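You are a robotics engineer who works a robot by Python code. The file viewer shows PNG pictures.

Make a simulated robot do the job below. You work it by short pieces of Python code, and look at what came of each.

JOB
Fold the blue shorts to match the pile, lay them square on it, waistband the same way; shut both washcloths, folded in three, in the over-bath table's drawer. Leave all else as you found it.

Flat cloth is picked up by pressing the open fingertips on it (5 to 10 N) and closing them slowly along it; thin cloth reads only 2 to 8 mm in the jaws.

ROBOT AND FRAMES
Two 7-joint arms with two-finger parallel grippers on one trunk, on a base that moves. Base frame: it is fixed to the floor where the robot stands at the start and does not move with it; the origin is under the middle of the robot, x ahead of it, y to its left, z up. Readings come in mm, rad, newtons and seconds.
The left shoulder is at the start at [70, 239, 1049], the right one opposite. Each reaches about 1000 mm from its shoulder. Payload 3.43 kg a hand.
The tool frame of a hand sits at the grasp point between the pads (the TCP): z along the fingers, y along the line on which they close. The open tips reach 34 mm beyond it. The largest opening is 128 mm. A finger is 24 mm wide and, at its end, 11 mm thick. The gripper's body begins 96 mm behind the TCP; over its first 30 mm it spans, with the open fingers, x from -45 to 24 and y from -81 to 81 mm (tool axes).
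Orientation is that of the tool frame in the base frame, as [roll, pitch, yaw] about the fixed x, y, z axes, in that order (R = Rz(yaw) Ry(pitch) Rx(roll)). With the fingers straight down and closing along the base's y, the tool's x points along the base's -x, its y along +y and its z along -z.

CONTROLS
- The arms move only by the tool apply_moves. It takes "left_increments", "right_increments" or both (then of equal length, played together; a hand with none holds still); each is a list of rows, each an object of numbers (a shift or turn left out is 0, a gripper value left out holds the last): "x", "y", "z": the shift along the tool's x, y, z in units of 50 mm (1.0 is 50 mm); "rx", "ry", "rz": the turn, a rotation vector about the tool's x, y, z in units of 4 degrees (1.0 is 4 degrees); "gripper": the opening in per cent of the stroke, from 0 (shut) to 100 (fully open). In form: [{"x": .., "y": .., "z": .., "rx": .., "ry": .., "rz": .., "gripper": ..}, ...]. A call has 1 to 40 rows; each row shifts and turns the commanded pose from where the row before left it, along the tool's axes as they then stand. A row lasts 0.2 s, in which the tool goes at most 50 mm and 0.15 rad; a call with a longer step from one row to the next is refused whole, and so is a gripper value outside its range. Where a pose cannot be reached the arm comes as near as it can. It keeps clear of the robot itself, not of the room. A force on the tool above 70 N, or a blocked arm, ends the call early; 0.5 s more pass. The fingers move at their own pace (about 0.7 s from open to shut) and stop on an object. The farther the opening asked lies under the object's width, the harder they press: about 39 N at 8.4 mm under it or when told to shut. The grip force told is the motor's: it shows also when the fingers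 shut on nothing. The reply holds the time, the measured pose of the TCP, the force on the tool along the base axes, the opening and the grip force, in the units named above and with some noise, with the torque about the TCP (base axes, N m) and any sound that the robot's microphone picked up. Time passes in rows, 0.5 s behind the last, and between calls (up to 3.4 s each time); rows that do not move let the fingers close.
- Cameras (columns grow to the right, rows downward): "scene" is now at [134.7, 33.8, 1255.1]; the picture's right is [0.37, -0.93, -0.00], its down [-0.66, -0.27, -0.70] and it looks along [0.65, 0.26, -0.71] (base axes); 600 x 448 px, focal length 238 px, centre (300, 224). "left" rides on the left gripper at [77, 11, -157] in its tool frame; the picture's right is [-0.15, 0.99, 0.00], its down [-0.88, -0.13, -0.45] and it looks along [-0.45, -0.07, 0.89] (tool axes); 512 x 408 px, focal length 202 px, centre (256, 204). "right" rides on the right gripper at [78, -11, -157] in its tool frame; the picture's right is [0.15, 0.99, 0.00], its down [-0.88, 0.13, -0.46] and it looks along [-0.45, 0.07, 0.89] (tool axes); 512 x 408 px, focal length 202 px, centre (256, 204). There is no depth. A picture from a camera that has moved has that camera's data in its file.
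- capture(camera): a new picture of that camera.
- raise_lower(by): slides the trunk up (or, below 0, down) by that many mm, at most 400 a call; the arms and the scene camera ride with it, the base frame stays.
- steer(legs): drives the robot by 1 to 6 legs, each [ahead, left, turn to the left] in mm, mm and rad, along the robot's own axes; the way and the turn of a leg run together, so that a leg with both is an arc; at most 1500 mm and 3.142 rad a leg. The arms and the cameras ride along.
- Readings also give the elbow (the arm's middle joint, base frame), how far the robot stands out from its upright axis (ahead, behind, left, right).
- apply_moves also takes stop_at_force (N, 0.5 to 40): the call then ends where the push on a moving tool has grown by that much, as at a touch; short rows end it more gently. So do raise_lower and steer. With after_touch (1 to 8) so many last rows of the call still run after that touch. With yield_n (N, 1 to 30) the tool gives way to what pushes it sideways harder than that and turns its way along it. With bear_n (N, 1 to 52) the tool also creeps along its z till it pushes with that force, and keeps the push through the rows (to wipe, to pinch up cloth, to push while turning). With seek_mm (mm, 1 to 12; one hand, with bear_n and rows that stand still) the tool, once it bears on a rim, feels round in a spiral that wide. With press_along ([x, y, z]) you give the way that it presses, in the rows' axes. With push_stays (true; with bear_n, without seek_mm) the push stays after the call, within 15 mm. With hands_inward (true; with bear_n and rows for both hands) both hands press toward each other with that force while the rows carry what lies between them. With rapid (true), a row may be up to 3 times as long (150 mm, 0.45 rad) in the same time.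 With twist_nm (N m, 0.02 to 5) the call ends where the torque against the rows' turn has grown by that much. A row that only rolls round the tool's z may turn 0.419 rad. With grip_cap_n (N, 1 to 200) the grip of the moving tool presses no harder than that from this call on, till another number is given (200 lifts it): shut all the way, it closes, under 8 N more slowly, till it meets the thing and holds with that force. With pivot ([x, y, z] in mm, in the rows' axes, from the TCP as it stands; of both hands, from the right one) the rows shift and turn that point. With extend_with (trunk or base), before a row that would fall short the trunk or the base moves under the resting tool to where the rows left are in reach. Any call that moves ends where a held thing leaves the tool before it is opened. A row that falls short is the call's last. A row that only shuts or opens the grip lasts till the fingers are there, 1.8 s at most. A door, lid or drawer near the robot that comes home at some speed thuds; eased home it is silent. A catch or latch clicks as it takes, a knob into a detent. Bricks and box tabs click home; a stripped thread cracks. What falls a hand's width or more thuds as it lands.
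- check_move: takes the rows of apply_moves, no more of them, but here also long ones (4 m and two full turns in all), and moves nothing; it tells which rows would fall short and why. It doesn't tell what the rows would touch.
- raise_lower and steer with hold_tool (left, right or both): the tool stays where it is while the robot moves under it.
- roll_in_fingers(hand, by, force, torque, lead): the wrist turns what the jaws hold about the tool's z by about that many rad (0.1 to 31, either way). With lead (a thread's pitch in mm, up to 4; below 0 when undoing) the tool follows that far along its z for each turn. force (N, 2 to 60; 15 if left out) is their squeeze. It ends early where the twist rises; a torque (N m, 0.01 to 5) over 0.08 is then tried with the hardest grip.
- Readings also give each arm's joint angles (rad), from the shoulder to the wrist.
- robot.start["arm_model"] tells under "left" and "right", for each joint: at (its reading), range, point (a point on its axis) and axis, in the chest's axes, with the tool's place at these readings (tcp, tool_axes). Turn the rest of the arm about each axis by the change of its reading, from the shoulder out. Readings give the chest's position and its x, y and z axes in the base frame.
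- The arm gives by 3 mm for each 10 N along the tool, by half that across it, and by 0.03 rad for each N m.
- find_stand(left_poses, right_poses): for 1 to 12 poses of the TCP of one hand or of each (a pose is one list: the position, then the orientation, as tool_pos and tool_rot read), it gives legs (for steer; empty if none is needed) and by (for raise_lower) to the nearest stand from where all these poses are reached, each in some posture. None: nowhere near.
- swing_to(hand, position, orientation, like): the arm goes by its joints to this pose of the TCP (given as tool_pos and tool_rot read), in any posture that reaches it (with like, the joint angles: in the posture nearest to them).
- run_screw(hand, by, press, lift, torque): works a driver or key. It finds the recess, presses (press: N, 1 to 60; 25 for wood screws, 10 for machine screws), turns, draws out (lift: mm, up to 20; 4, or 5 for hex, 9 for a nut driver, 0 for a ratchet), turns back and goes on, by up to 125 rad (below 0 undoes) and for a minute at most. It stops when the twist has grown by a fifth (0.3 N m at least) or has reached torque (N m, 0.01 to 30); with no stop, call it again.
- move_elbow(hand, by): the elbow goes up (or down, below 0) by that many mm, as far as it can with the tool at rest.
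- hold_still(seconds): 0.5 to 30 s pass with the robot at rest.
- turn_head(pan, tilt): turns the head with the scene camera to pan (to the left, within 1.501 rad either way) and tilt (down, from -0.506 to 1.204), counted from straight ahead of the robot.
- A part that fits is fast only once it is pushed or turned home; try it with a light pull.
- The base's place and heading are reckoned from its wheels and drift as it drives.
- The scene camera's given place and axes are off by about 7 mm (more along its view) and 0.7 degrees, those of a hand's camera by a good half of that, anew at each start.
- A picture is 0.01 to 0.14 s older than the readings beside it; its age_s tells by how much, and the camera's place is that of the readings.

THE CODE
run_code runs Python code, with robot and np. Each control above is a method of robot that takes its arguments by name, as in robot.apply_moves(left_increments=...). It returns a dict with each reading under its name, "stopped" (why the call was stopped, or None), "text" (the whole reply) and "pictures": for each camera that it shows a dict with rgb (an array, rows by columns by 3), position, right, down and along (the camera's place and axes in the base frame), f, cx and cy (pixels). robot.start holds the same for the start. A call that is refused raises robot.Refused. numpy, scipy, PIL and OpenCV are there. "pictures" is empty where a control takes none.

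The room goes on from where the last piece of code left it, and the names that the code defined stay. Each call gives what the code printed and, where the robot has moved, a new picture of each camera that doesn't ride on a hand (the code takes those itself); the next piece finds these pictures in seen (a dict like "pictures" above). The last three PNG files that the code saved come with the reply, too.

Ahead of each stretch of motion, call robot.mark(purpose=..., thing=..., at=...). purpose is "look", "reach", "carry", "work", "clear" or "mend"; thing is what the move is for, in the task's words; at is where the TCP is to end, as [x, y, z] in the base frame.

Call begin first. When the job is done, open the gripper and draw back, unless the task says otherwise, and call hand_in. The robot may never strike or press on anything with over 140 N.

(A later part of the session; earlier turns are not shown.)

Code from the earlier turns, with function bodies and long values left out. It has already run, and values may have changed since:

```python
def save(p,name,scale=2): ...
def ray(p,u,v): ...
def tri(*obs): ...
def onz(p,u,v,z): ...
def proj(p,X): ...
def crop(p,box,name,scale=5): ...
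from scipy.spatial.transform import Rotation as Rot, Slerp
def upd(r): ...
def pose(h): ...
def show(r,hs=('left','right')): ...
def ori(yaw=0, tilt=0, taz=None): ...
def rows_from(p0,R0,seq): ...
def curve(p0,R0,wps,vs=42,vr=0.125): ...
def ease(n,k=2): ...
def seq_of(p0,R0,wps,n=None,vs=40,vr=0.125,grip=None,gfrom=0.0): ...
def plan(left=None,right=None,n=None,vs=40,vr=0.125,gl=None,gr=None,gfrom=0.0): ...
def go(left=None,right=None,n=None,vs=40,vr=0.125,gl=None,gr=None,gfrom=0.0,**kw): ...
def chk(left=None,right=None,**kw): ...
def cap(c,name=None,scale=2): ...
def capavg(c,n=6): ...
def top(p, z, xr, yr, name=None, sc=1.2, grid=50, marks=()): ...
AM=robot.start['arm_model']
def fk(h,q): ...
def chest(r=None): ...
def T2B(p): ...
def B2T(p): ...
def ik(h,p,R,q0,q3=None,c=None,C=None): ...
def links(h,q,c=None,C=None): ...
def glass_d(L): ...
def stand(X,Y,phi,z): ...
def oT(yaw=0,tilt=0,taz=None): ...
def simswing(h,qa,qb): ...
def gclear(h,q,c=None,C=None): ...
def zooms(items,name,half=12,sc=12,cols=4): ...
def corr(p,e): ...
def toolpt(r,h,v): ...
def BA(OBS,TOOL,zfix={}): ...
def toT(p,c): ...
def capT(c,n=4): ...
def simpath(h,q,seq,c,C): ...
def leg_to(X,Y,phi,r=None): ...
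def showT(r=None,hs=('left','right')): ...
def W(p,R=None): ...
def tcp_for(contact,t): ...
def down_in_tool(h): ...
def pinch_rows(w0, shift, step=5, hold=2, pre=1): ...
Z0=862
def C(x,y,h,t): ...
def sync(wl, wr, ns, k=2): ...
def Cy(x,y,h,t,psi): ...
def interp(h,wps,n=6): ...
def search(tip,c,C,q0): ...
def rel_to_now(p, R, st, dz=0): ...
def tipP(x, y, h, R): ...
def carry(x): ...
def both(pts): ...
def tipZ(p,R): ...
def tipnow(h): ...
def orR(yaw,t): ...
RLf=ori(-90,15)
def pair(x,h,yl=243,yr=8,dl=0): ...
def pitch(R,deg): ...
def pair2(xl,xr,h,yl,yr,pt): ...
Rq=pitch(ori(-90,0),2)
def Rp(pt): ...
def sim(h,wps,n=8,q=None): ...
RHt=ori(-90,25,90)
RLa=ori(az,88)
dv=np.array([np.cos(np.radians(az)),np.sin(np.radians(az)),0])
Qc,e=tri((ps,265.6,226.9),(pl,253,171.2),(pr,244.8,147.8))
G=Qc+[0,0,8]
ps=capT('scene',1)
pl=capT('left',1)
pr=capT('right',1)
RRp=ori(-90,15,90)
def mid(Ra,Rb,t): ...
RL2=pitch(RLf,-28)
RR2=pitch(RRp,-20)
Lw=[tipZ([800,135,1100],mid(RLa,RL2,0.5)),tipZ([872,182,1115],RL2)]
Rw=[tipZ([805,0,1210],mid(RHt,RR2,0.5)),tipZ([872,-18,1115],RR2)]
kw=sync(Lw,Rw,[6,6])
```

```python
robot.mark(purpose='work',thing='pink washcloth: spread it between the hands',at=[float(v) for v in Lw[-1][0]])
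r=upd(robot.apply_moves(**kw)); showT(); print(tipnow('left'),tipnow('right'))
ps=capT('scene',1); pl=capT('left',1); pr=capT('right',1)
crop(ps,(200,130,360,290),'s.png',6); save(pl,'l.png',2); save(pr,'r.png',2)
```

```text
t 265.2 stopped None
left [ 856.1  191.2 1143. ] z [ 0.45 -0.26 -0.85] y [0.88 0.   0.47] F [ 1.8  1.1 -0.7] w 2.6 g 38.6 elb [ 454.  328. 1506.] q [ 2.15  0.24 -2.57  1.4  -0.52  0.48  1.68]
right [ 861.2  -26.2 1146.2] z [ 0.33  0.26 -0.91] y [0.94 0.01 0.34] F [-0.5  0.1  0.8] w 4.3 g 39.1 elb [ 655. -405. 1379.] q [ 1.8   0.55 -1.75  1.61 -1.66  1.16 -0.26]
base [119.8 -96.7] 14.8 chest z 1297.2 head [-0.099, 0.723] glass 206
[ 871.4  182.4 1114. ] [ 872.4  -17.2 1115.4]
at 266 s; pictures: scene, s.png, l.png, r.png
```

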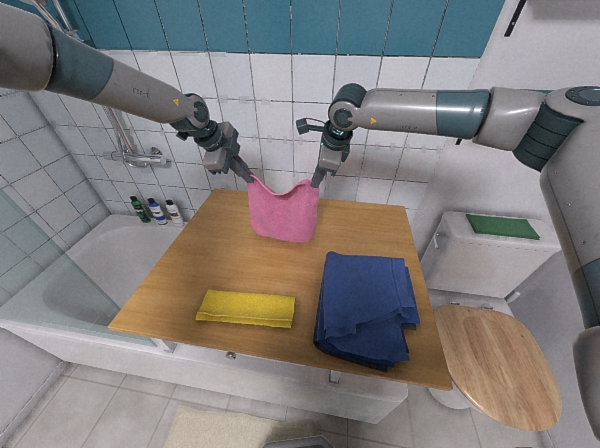

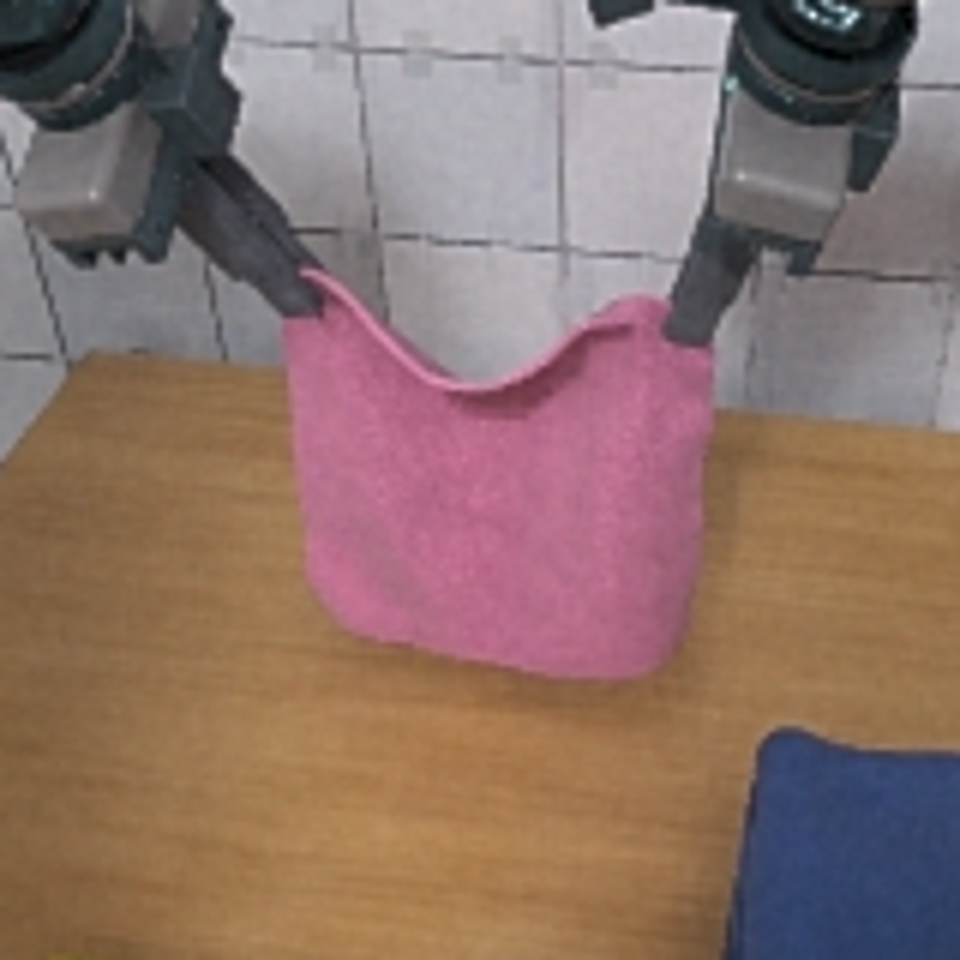

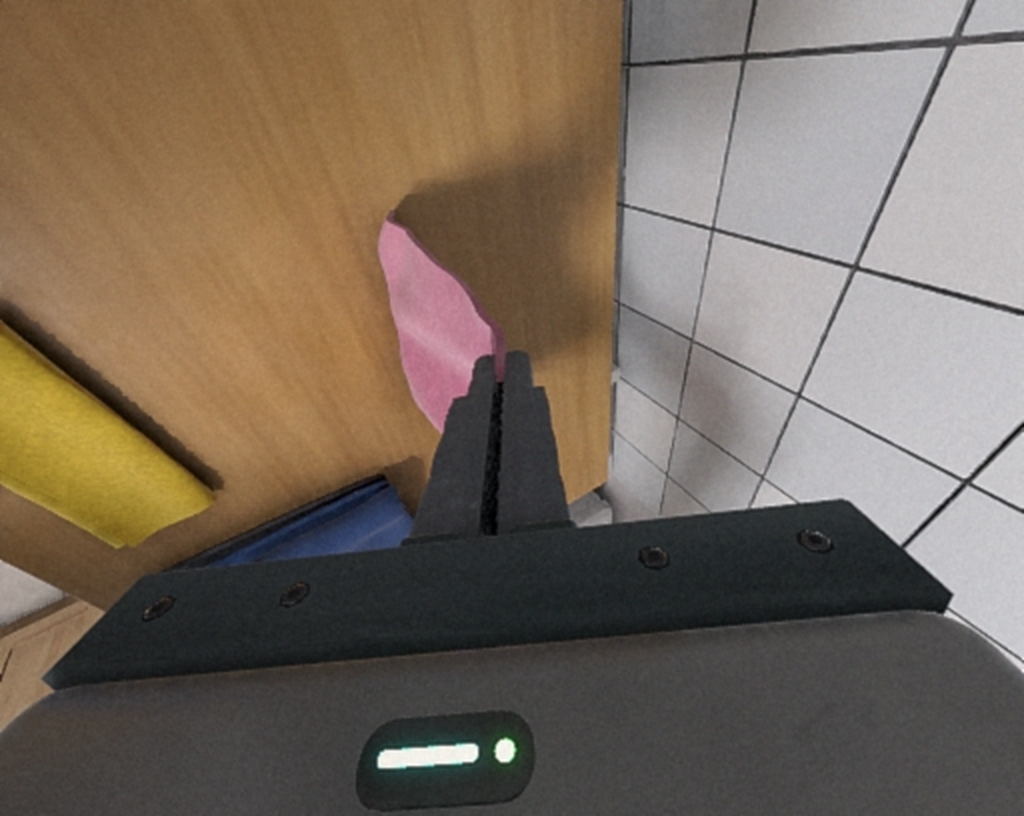

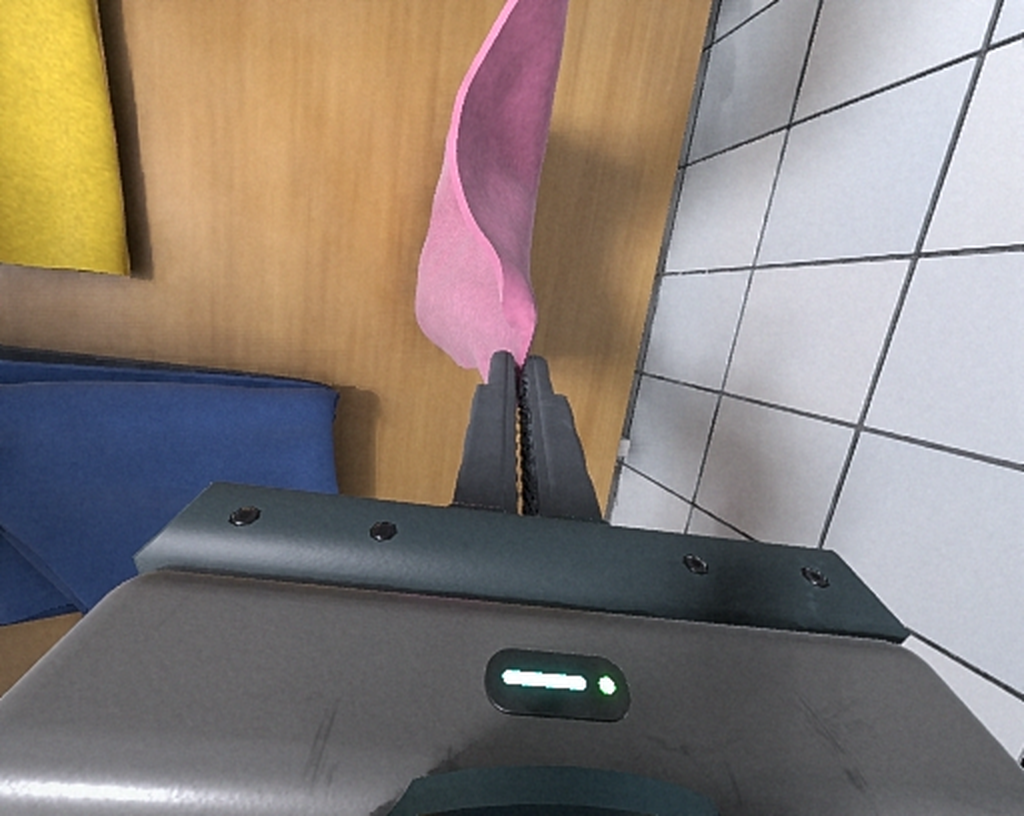

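```python
ps=capT('scene',2); pl=capT('left',2); pr=capT('right',2)
def onx(p,u,v,x):
    o,d=ray(p,u,v); return o+d*(x-o[0])/d[0]
# top edge in scene crop coordinates, matched against the right camera's curve
sc=[(302,272),(330,285),(380,340),(430,378),(480,388),(530,372),(580,332),(630,298),(668,305)]
rc=np.array([(515,0),(485,45),(462,90),(453,140),(457,185),(478,230),(497,270),(502,305),(520,350)])/2
rc=np.array([np.interp(np.linspace(0,8,200),np.arange(9),rc[:,k]) for k in (0,1)]).T
pts=[]
for u,v in sc:
    best=min(((np.min(np.linalg.norm(rc-proj(pr,onx(ps,200+u/6,130+v/6,x)),axis=1)),x) for x in np.arange(800,900,1.)))
    X=onx(ps,200+u/6,130+v/6,best[1]); pts.append(X); print(X.round(),round(best[0],1))
pts=np.array(pts); print('len',np.linalg.norm(np.diff(pts,axis=0),axis=1).sum())
for u,v in ((345,632),(470,660),(600,680),(665,665)): print([onx(ps,200+u/6,130+v/6,x).round() for x in (850,875)])
crop(ps,(200,130,360,290),'s.png',6); crop(pl,(170,80,290,230),'l.png',6)
```

```text
[ 899.  196. 1112.] 81.5
[ 880.  174. 1118.] 57.5
[ 850.  140. 1106.] 0.5
[ 837.  111. 1095.] 0.4
[ 834.   84. 1094.] 0.1
[ 840.   59. 1102.] 0.1
[ 849.   35. 1123.] 0.3
[ 852.   11. 1143.] 0.2
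[ 867.   -6. 1131.] 1.6
len 254.1060860973492
[array([850., 185., 889.]), array([875., 196., 862.])]
[array([850., 106., 877.]), array([875., 114., 850.])]
[array([850.,  25., 872.]), array([875.,  29., 846.])]
[array([850., -15., 892.]), array([875., -12., 866.])]
at 267 s; pictures: s.png, l.png
```

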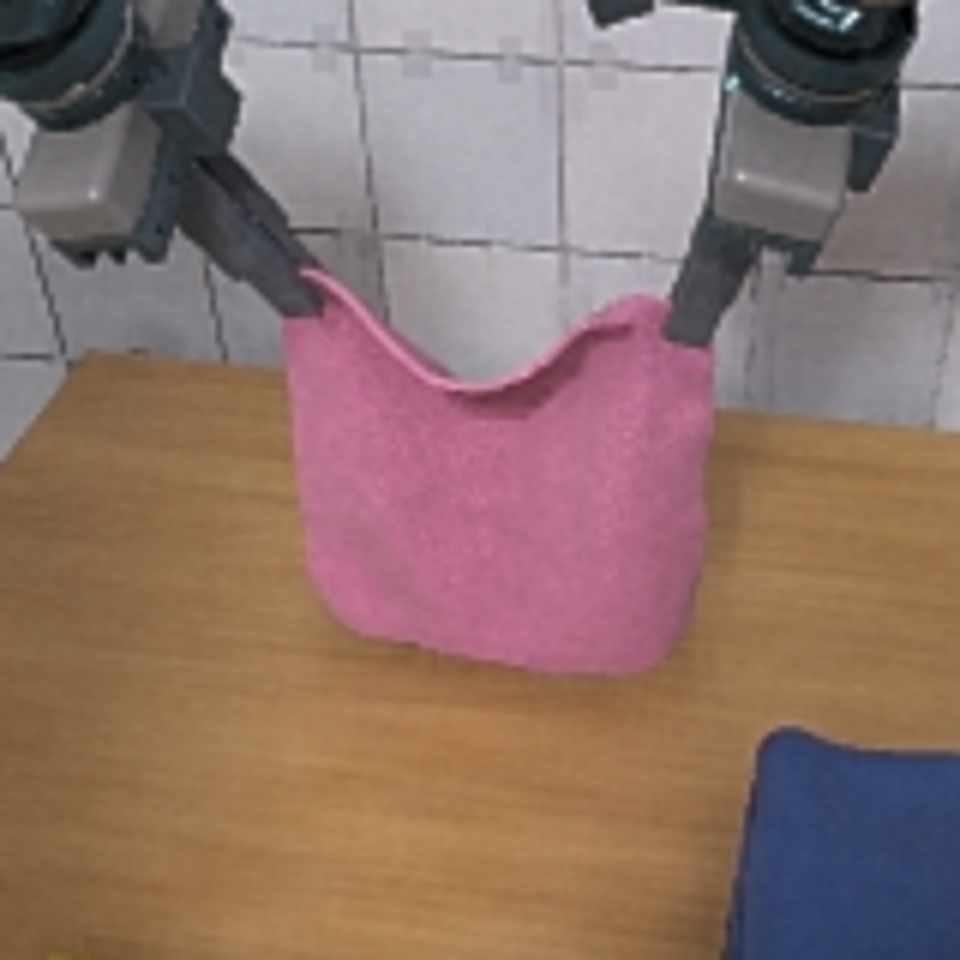

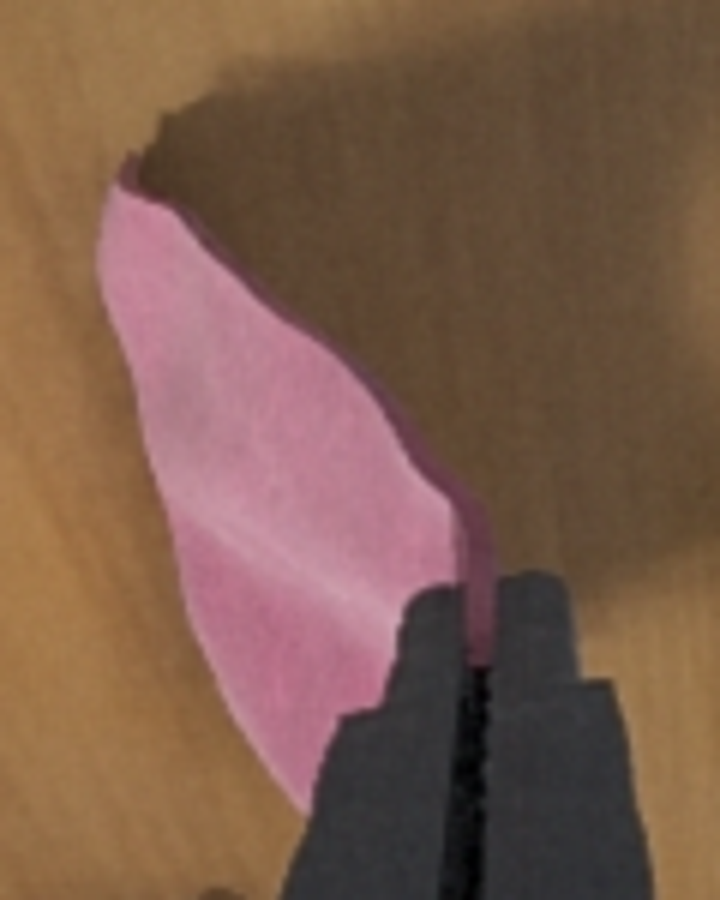

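```python
def pp_(x,h,pt,yl=212,yr=-18,dl=0,ptr=None): return tipZ([x+dl,yl,Z0+h],pitch(RLf,pt)),tipZ([x,yr,Z0+h],pitch(RRp,pt if ptr is None else ptr))
W=[pp_(876,250,-28,yl=210,ptr=-20),pp_(815,213,-24,ptr=-20),pp_(735,152,-20),pp_(660,100,-16),pp_(612,76,-14)]
Lw=[w[0] for w in W]; Rw=[w[1] for w in W]
kw=sync(Lw,Rw,[3,4,4,4,3]); t=robot.check_move(**kw)['text']; print(t)
if 'every row' in t:
    robot.mark(purpose='work',thing='pink washcloth: lay it out flat',at=[float(v) for v in Lw[-1][0]])
    r=upd(robot.apply_moves(**kw)); showT(); print(tipnow('left'),tipnow('right'))
    ps=capT('scene',2); pl=capT('left',2); pr=capT('right',2)
    top(ps,864,(560,900),(-100,300),'t.png',sc=2.4); save(pl,'l.png',2); save(pr,'r.png',2)
```

```text
every row is in reach
t 272.2 stopped None
left [603.3 220.3 970. ] z [ 0.24 -0.26 -0.93] y [0.97 0.   0.25] F [ 1.6  1.1 -0.3] w 2.6 g 39.5 elb [ 348.  514. 1341.] q [ 1.76  0.82 -2.15  2.07 -1.74  0.77  2.57]
right [604.6 -26.8 969.4] z [ 0.24  0.25 -0.94] y [ 0.97 -0.    0.25] F [-0.4  0.7  0.3] w 4.3 g 38.8 elb [ 666. -391. 1279.] q [ 1.55  0.52 -1.89  2.28 -2.17  1.24  0.55]
base [119.8 -96.7] 14.8 chest z 1297.8 head [-0.099, 0.723] glass 139
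[611.4 211.3 938.2] [612.8 -18.2 937.5]
at 272 s; pictures: scene, t.png, l.png, r.png
```

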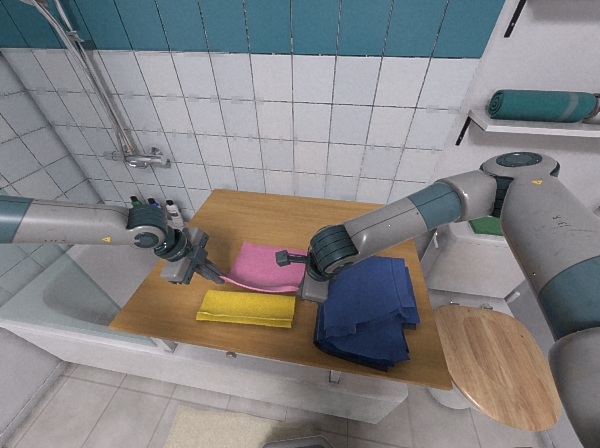

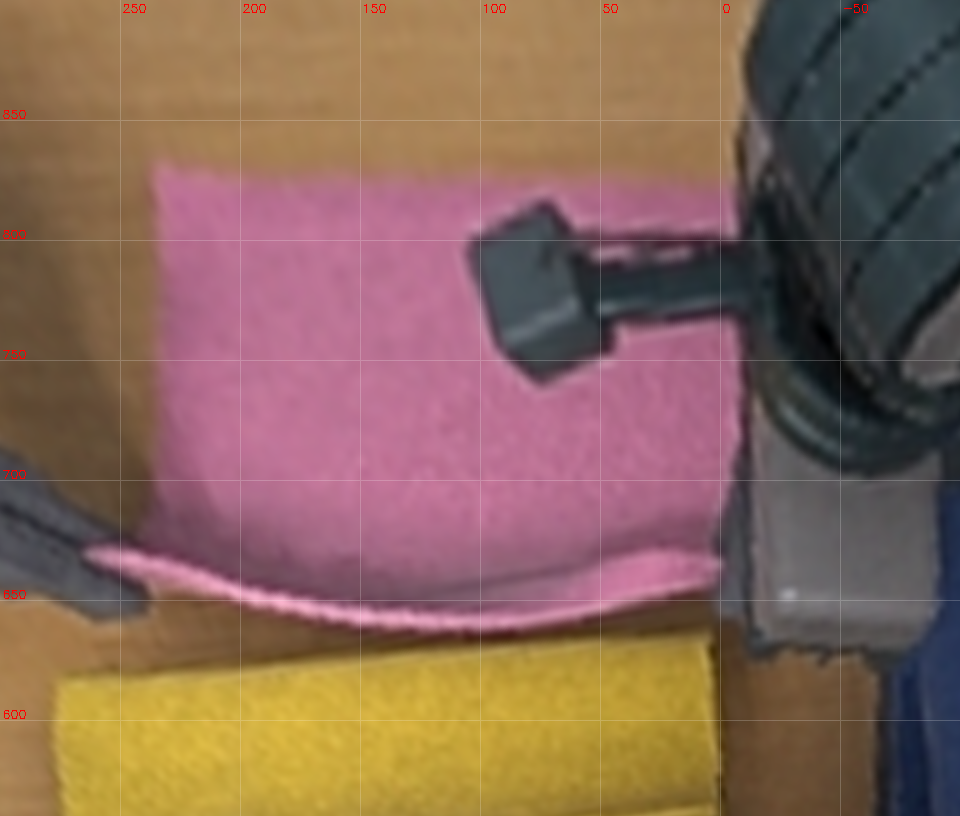

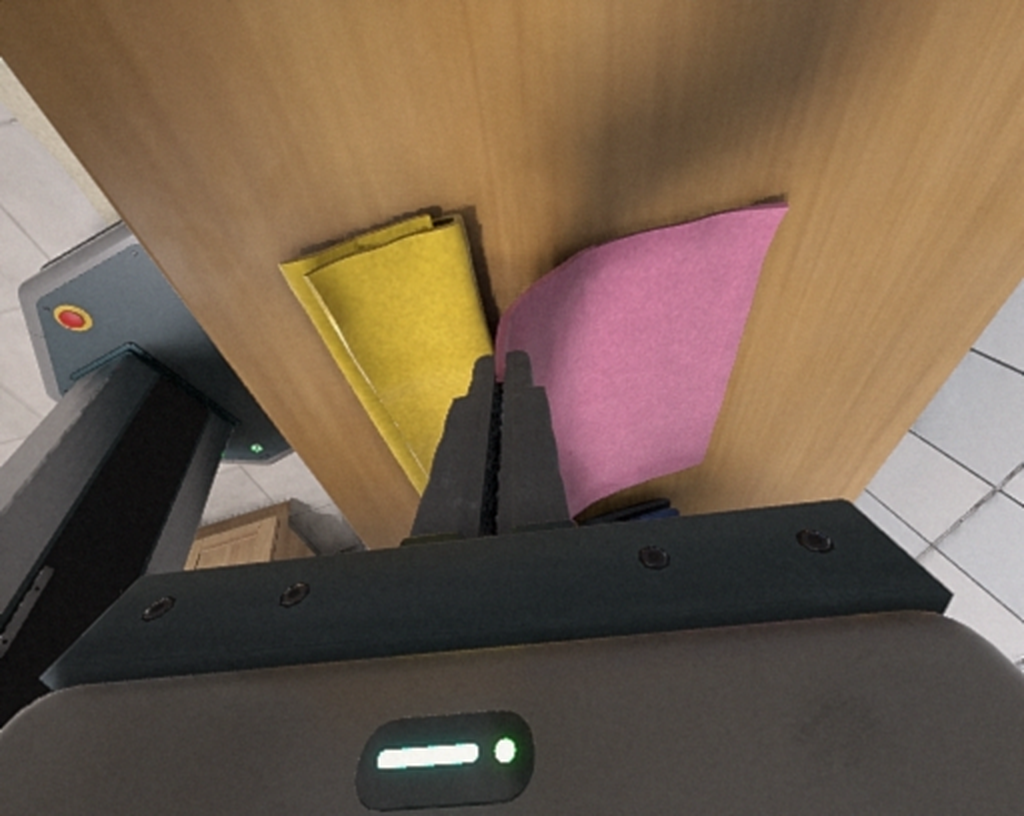

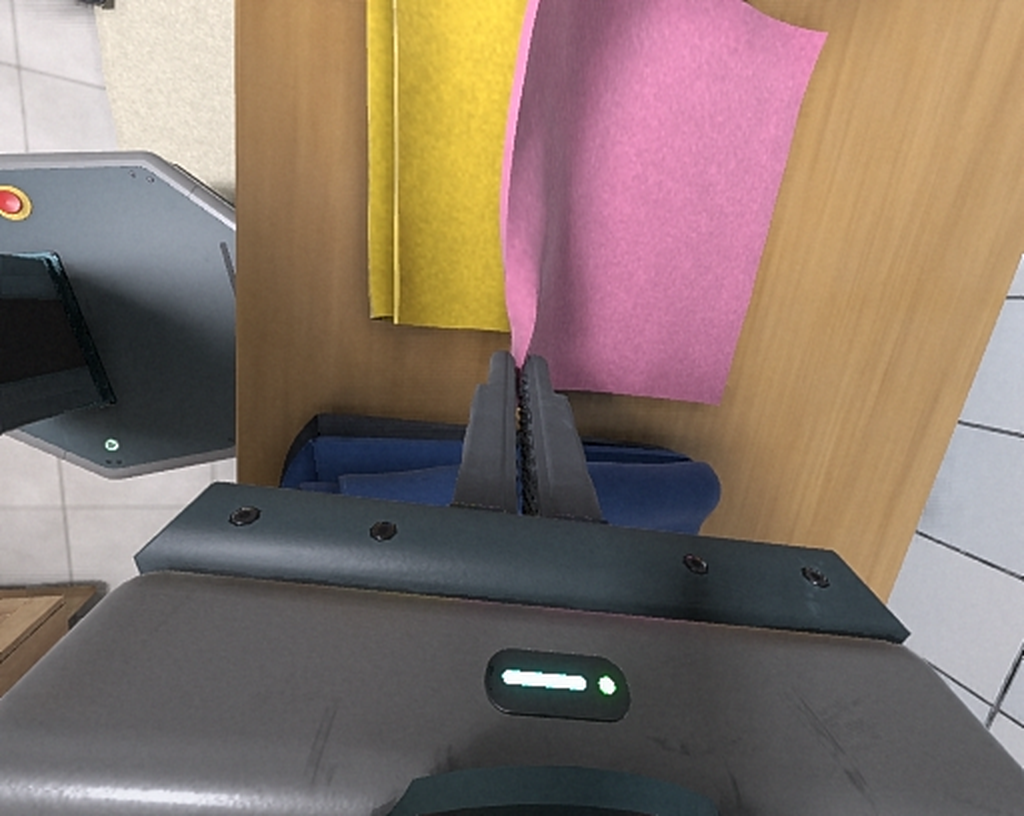

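```python
print(np.round(AM['left']['range'],2))
print('far corners',onz(pl,787/2,207/2,867),onz(pr,826/2,32/2,867),onz(pr,721/2,403/2,865),onz(pl,701/2,463/2,865))
W=[pp_(640,68,-2,dl=3,yl=214,yr=-16),pp_(678,44,14,dl=6,yl=215,yr=-16),pp_(700,21,24,dl=8,yl=215,yr=-16)]
Lw=[w[0] for w in W]; Rw=[w[1] for w in W]
sim('left',Lw,n=2)
kw=sync(Lw,Rw,[3,3,3]); t=robot.check_move(**kw)['text']; print(t)
```

```text
[[-1.15  2.97]
 [-0.4   2.57]
 [-2.57  2.57]
 [ 0.03  2.51]
 [-2.86  2.86]
 [-2.01  2.01]
 [-3.    3.  ]]
far corners [832.4 225.3 867. ] [827.4 232.  867. ] [820.3 -37.2 865. ] [822.5 -44.7 865. ]
0 [ 1.76  0.74 -2.14  1.93 -1.51  0.82  2.4 ] e 0.0 margin 0.43 2 elb [ 376.  497. 1343.] wr [ 590.  283. 1192.] glass 123
1 [ 1.73  0.68 -2.11  1.78 -1.33  0.91  2.26] e 0.0 margin 0.45 2 elb [ 400.  478. 1338.] wr [ 634.  284. 1191.] glass 114
2 [ 1.67  0.58 -2.08  1.56 -1.16  1.06  2.12] e 0.0 margin 0.49 2 elb [ 433.  450. 1320.] wr [ 691.  284. 1177.] glass 111
3 [ 1.61  0.46 -2.05  1.29 -1.03  1.23  1.99] e 0.0 margin 0.51 2 elb [ 466.  412. 1297.] wr [ 747.  285. 1159.] glass 125
4 [ 1.55  0.38 -2.04  1.1  -0.97  1.35  1.91] e 0.0 margin 0.52 2 elb [ 486.  382. 1276.] wr [ 781.  285. 1141.] glass 146
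5 [ 1.49  0.27 -2.04  0.85 -0.92  1.49  1.82] e 0.0 margin 0.51 5 elb [ 506.  342. 1249.] wr [ 814.  285. 1121.] glass 182
every row is in reach
at 272 s; pictures: scene
```

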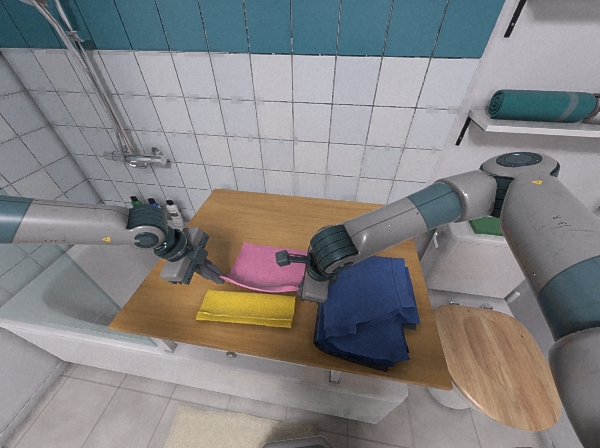

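```python
W=[pp_(638,68,-2,dl=4,yl=212,yr=-19),pp_(674,44,14,dl=9,yl=212,yr=-20),pp_(695,22,24,dl=13,yl=212,yr=-21)]
Lw=[w[0] for w in W]; Rw=[w[1] for w in W]
kw=sync(Lw,Rw,[3,3,3])
robot.mark(purpose='work',thing='pink washcloth: fold the first third',at=[float(v) for v in Lw[-1][0]])
r=upd(robot.apply_moves(**kw)); showT(); print(tipnow('left'),tipnow('right'))
ps=capT('scene',2); pl=capT('left',2); pr=capT('right',2)
top(ps,870,(560,900),(-100,300),'t.png',sc=2.4); save(pl,'l.png',2); save(pr,'r.png',2)
```

```text
t 275.8 stopped None
left [721.5 221.6 913.5] z [-0.4  -0.25 -0.88] y [ 0.91 -0.   -0.41] F [ 1.7 -0.6  0.6] w 2.6 g 39.3 elb [ 503.  346. 1253.] q [ 1.49  0.28 -2.02  0.89 -0.95  1.49  1.84]
right [708.5 -29.4 913.3] z [-0.4   0.26 -0.88] y [ 0.91  0.   -0.41] F [ 0.3 -0.6  0.5] w 4.3 g 38.8 elb [ 660. -387. 1223.] q [ 1.39  0.5  -1.75  1.45 -1.19  1.2  -0.45]
base [119.8 -96.7] 14.8 chest z 1298.6 head [-0.099, 0.723] glass 178
[708.  212.9 883.5] [695.  -20.4 883.4]
at 276 s; pictures: scene, t.png, l.png, r.png
```

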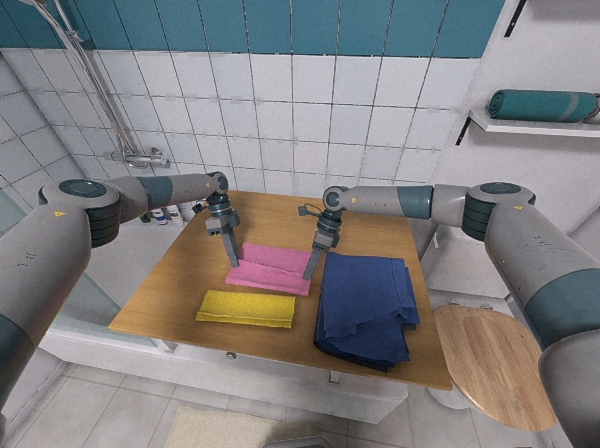

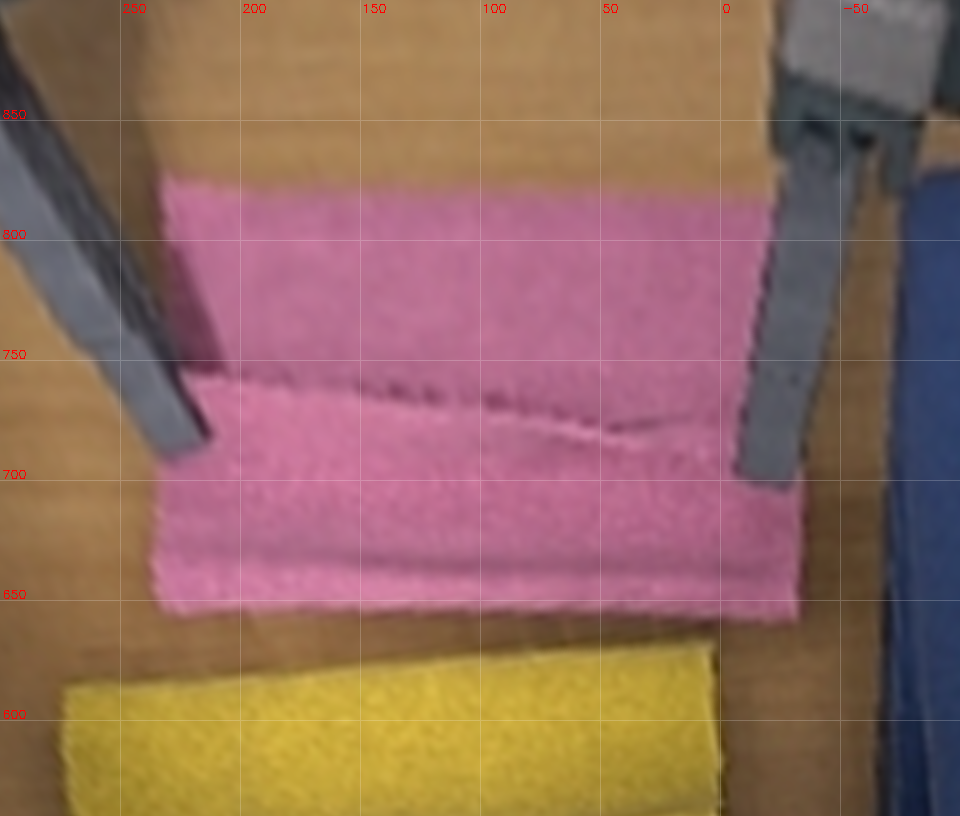

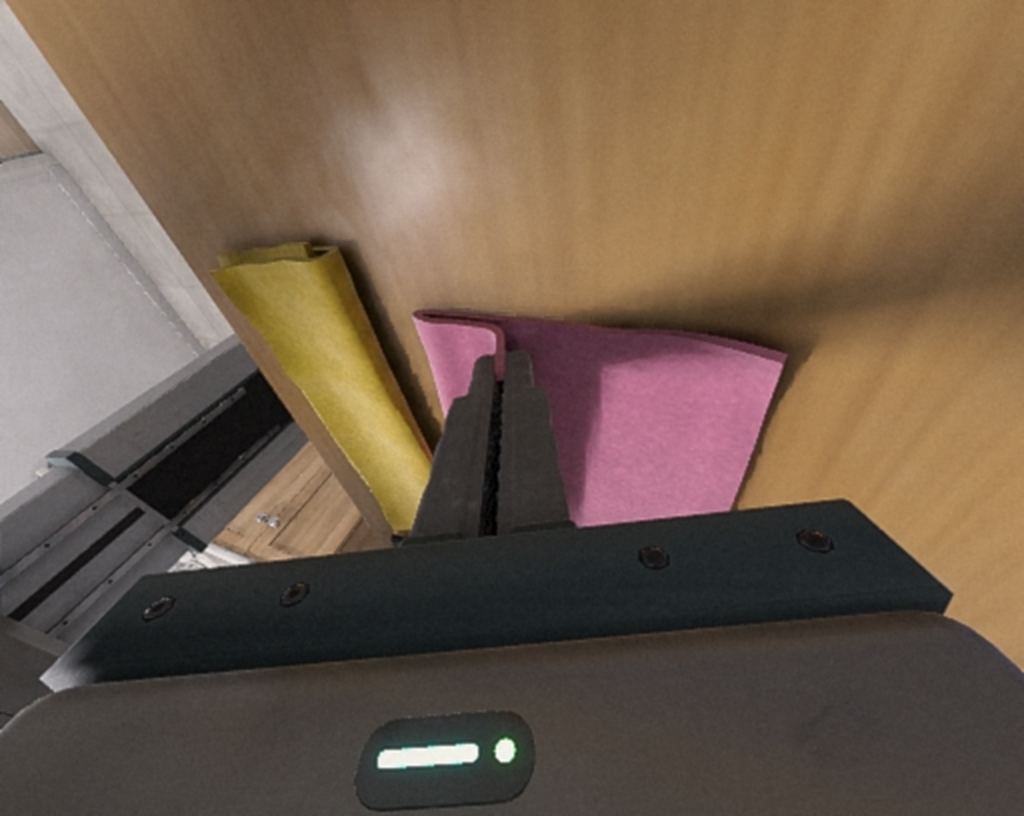

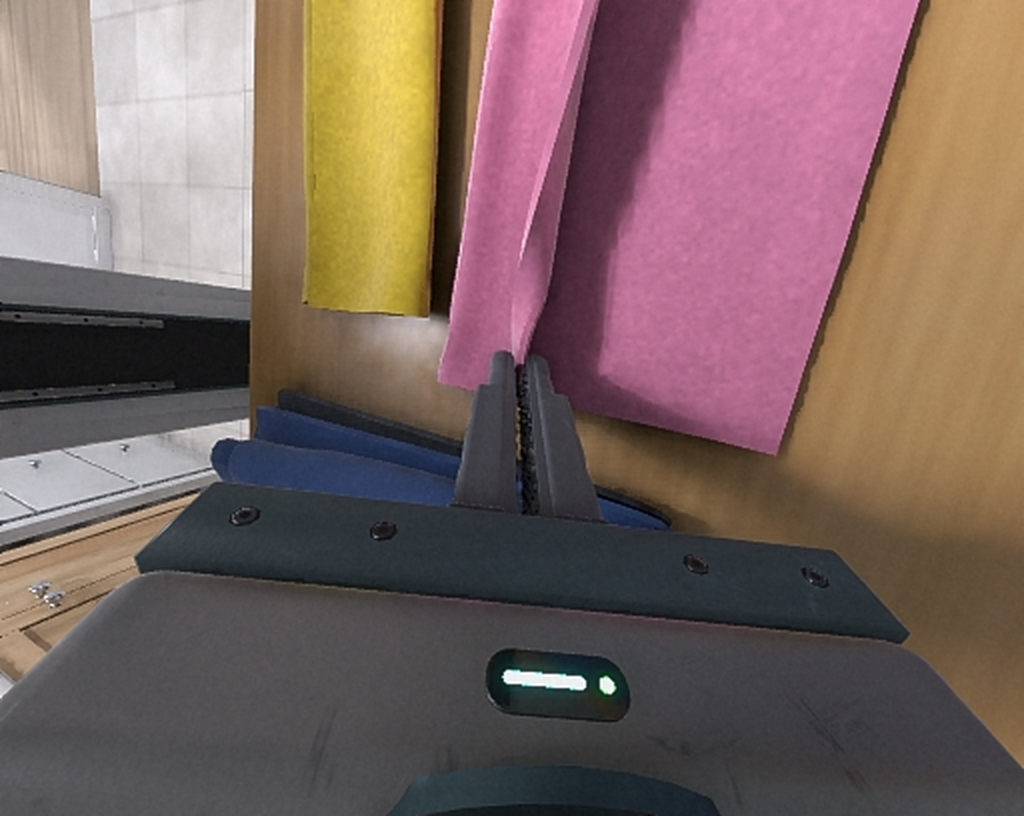

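```python
tl=tipnow('left'); tr=tipnow('right')
RLc=pitch(RLf,24); RRc=pitch(RRp,24)
Lw=[tipP(tl[0]+8,tl[1],24,RLc),tipP(tl[0]+36,tl[1],23,RLc),tipP(785,203,42,mid(RLc,Rq,0.6)),tipP(812,197,18,Rq)]
Rw=[tipP(tr[0]+8,tr[1],24,RRc),tipP(tr[0]+40,tr[1],22,RRc),tipP(778,-12,42,mid(RRc,Rq,0.6)),tipP(808,-8,18,Rq)]
sim('left',Lw,n=2)
kw=sync(Lw,Rw,[3,3,4,4])
for h in ('left','right'):
    for i,row in enumerate(kw[h+'_increments']):
        row['gripper']=float((min(22,10+6*i) if i<9 else 38)/1.28)
t=robot.check_move(**kw)['text']; print(t)
if 'every row' in t:
    robot.mark(purpose='reach',thing='pink washcloth (far edge)',at=[float(v) for v in Lw[-1][0]])
    r=upd(robot.apply_moves(**kw)); showT(); print(tipnow('left'),tipnow('right'))
    ps=capT('scene',2); pl=capT('left',2); pr=capT('right',2)
    top(ps,870,(560,900),(-100,300),'t.png',sc=2.4); save(pl,'l.png',2); save(pr,'r.png',2)
```

```text
0 [ 1.48  0.26 -2.02  0.84 -0.94  1.51  1.82] e 0.3 margin 0.5 5 elb [ 509.  338. 1248.] wr [ 818.  282. 1123.] glass 185
1 [ 1.48  0.25 -2.02  0.81 -0.94  1.52  1.81] e 0.1 margin 0.49 5 elb [ 511.  334. 1247.] wr [ 822.  283. 1124.] glass 189
2 [ 1.46  0.2  -2.01  0.68 -0.93  1.56  1.75] e 0.0 margin 0.45 5 elb [ 519.  312. 1238.] wr [ 836.  283. 1124.] glass 210
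3 [ 1.43  0.13 -2.01  0.51 -0.93  1.62  1.68] e 0.1 margin 0.39 5 elb [ 528.  284. 1226.] wr [ 850.  283. 1123.] glass 238
4 [ 1.5   0.17 -2.03  0.71 -0.99  1.47  1.79] e 0.1 margin 0.53 2 elb [ 526.  301. 1255.] wr [ 843.  257. 1148.] glass 221
5 [ 1.56  0.18 -2.07  0.84 -1.06  1.34  1.88] e 0.1 margin 0.5 2 elb [ 525.  308. 1280.] wr [ 835.  231. 1168.] glass 214
6 [ 1.57  0.18 -2.1   0.89 -1.13  1.25  1.94] e 0.0 margin 0.47 2 elb [ 526.  305. 1282.] wr [ 828.  214. 1160.] glass 217
7 [ 1.58  0.16 -2.13  0.94 -1.2   1.16  2.  ] e 0.0 margin 0.43 2 elb [ 528.  300. 1283.] wr [ 821.  197. 1150.] glass 222
every row is in reach
t 284.5 stopped None
left [813.  196.7 913.3] z [-0.04 -0.   -1.  ] y [ 1.    0.   -0.04] F [0.8 0.6 0.4] w 38.4 g 0.1 elb [ 525.  301. 1289.] q [ 1.59  0.16 -2.15  0.96 -1.18  1.15  2.02]
right [809.2  -7.7 913.3] z [-0.04 -0.   -1.  ] y [ 1.    0.   -0.04] F [-0.7 -0.4  0.3] w 38.2 g 0.1 elb [ 672. -295. 1267.] q [ 1.52  0.29 -1.91  1.26 -1.47  1.23 -0.37]
base [119.8 -96.7] 14.8 chest z 1298.4 head [-0.099, 0.723] glass 221
[811.7 196.7 879.3] [808.   -7.7 879.3]
at 284 s; pictures: scene, t.png, l.png, r.png
```

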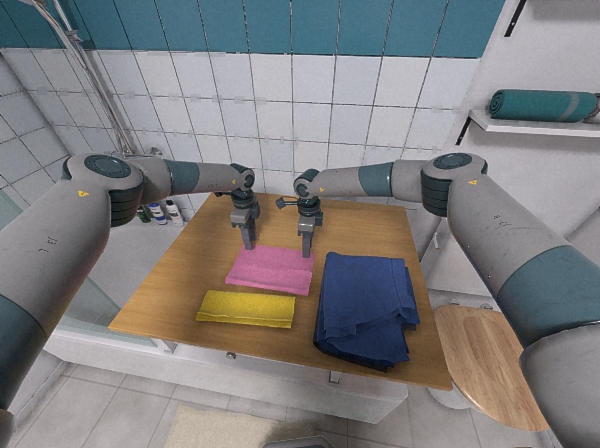

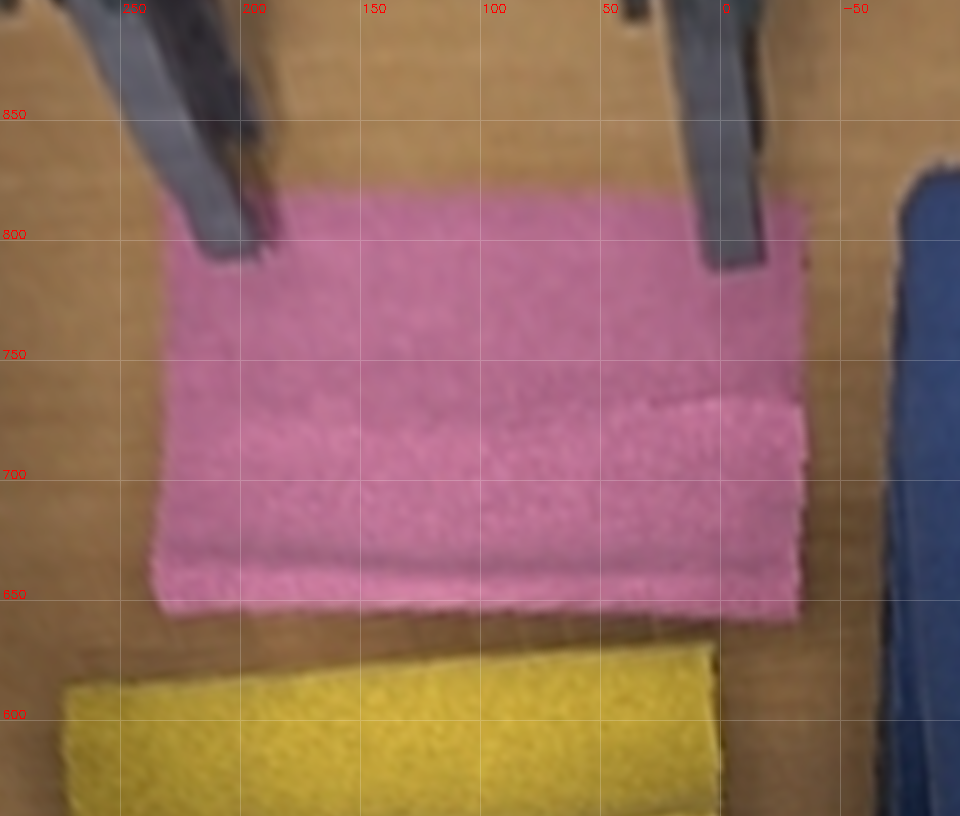

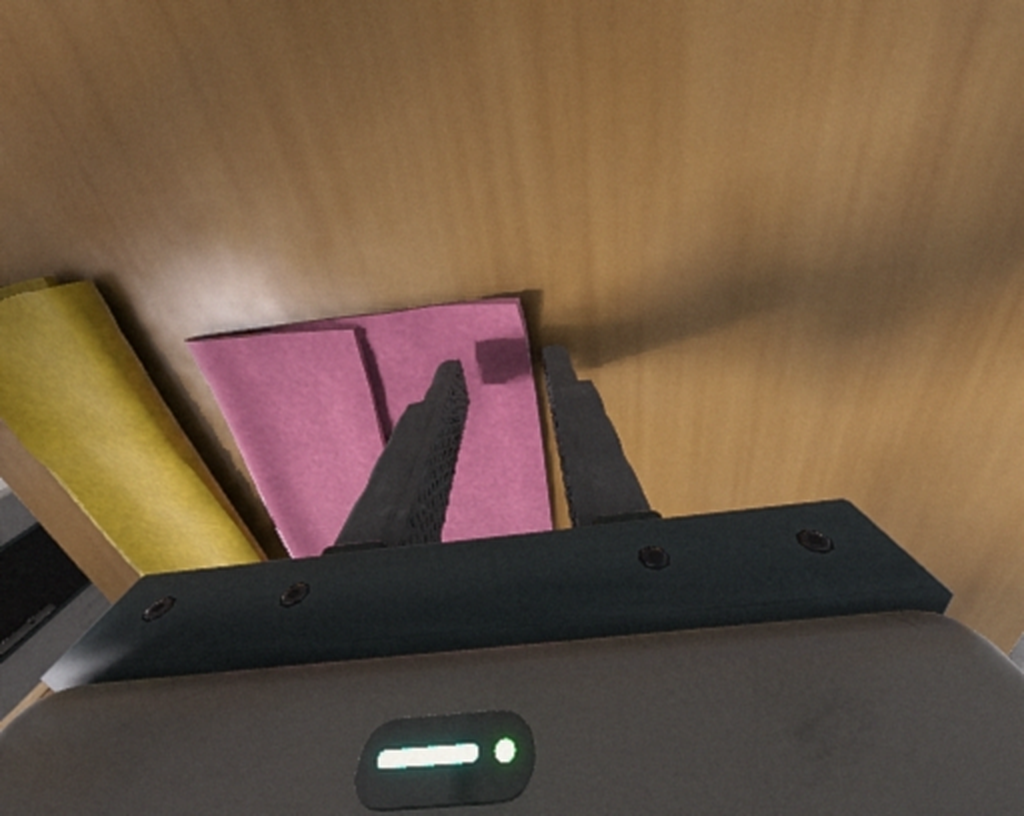

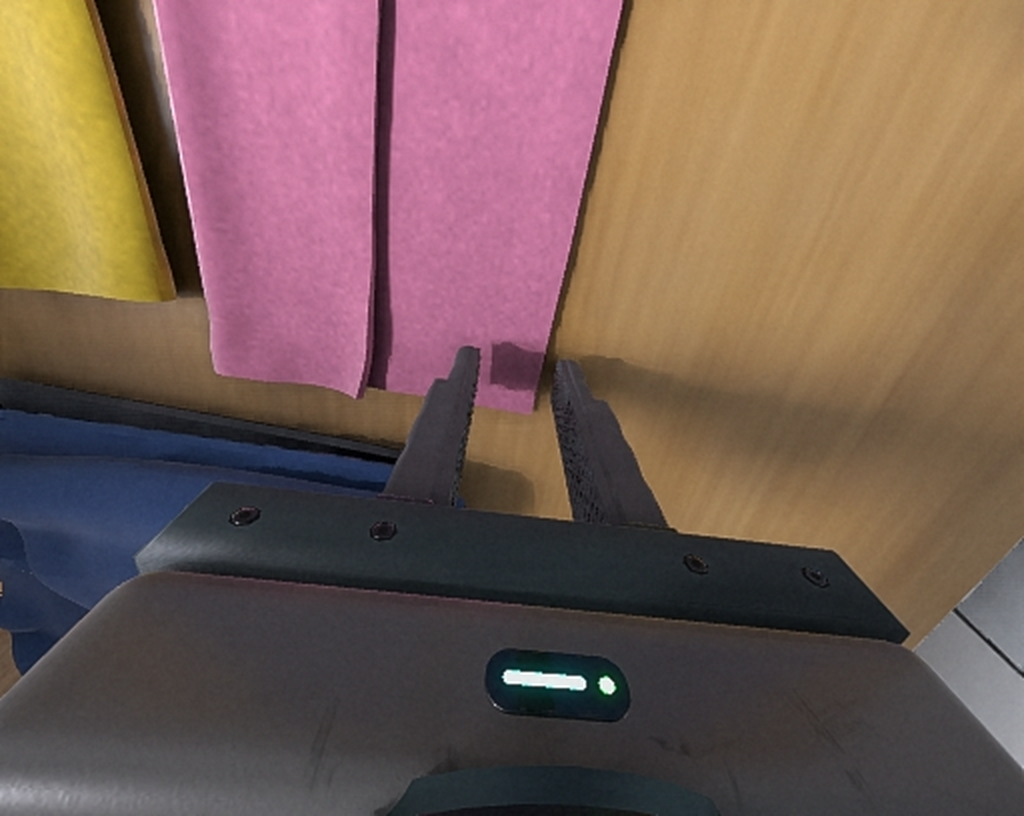

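```python
print('edge L',onz(pl,527/2,345/2,866),'edge R',onz(pr,545/2,350/2,866),'flap',onz(pl,355/2,331/2,872),onz(pr,371/2,300/2,872),'nose',onz(pl,188/2,340/2,870),onz(pr,211/2,350/2,870))
robot.mark(purpose='work',thing='pink washcloth: pinch up the far edge',at=[float(v) for v in tipP(795,197,2,Rq)[0]])
d=down_in_tool('left')
r=upd(robot.apply_moves(left_increments=[{} for _ in range(8)],right_increments=[{} for _ in range(8)],bear_n=7,press_along=d,push_stays=True)); showT(); print(tipnow('left'),tipnow('right'))
if max(tipnow('left')[2],tipnow('right')[2])<866:
    r=upd(robot.apply_moves(left_increments=pinch_rows(38,-16,hold=3),right_increments=pinch_rows(38,-16,hold=3),bear_n=7,press_along=d)); showT(); print(tipnow('left'),tipnow('right'))
pl=capT('left',2); pr=capT('right',2); crop(pl,(170,110,330,240),'l.png',6); crop(pr,(180,40,340,240),'r.png',5)
```

```text
edge L [821.9 205.4 866. ] edge R [822.3   1.7 866. ] flap [736.6 226.2 872. ] [732.   15.4 872. ] nose [645.8 232.8 870. ] [644.7 -25.7 870. ]
t 286.3 stopped None
left [813.1 196.9 896.3] z [-0.04 -0.   -1.  ] y [ 1.    0.   -0.04] F [1.7 0.6 6.3] w 38.4 g 0.0 elb [ 526.  297. 1276.] q [ 1.56  0.15 -2.15  0.93 -1.19  1.14  2.  ]
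right [808.8  -7.6 896.3] z [-0.03  0.   -1.  ] y [ 1.    0.   -0.03] F [-0.2 -0.3  5.8] w 38.2 g 0.0 elb [ 671. -292. 1256.] q [ 1.5   0.28 -1.92  1.23 -1.48  1.21 -0.38]
base [119.8 -96.7] 14.8 chest z 1298.7 head [-0.099, 0.723] glass 226
[811.9 196.9 862.3] [807.6  -7.5 862.3]
t 288.6 stopped None
left [798.2 195.9 896.9] z [-0.04  0.   -1.  ] y [ 1.    0.01 -0.04] F [1.9 0.3 7. ] w 4.8 g 39.4 elb [ 522.  310. 1285.] q [ 1.58  0.18 -2.17  1.02 -1.21  1.11  2.06]
right [793.8  -7.1 896.7] z [-0.03  0.   -1.  ] y [ 1.    0.01 -0.03] F [ 1.3 -0.6  6.9] w 4.3 g 39.7 elb [ 672. -297. 1259.] q [ 1.5   0.29 -1.92  1.3  -1.5   1.2  -0.32]
base [119.8 -96.7] 14.8 chest z 1298.5 head [-0.099, 0.723] glass 213
[796.9 196.  862.9] [792.6  -7.  862.7]
at 289 s; pictures: scene, l.png, r.png
```

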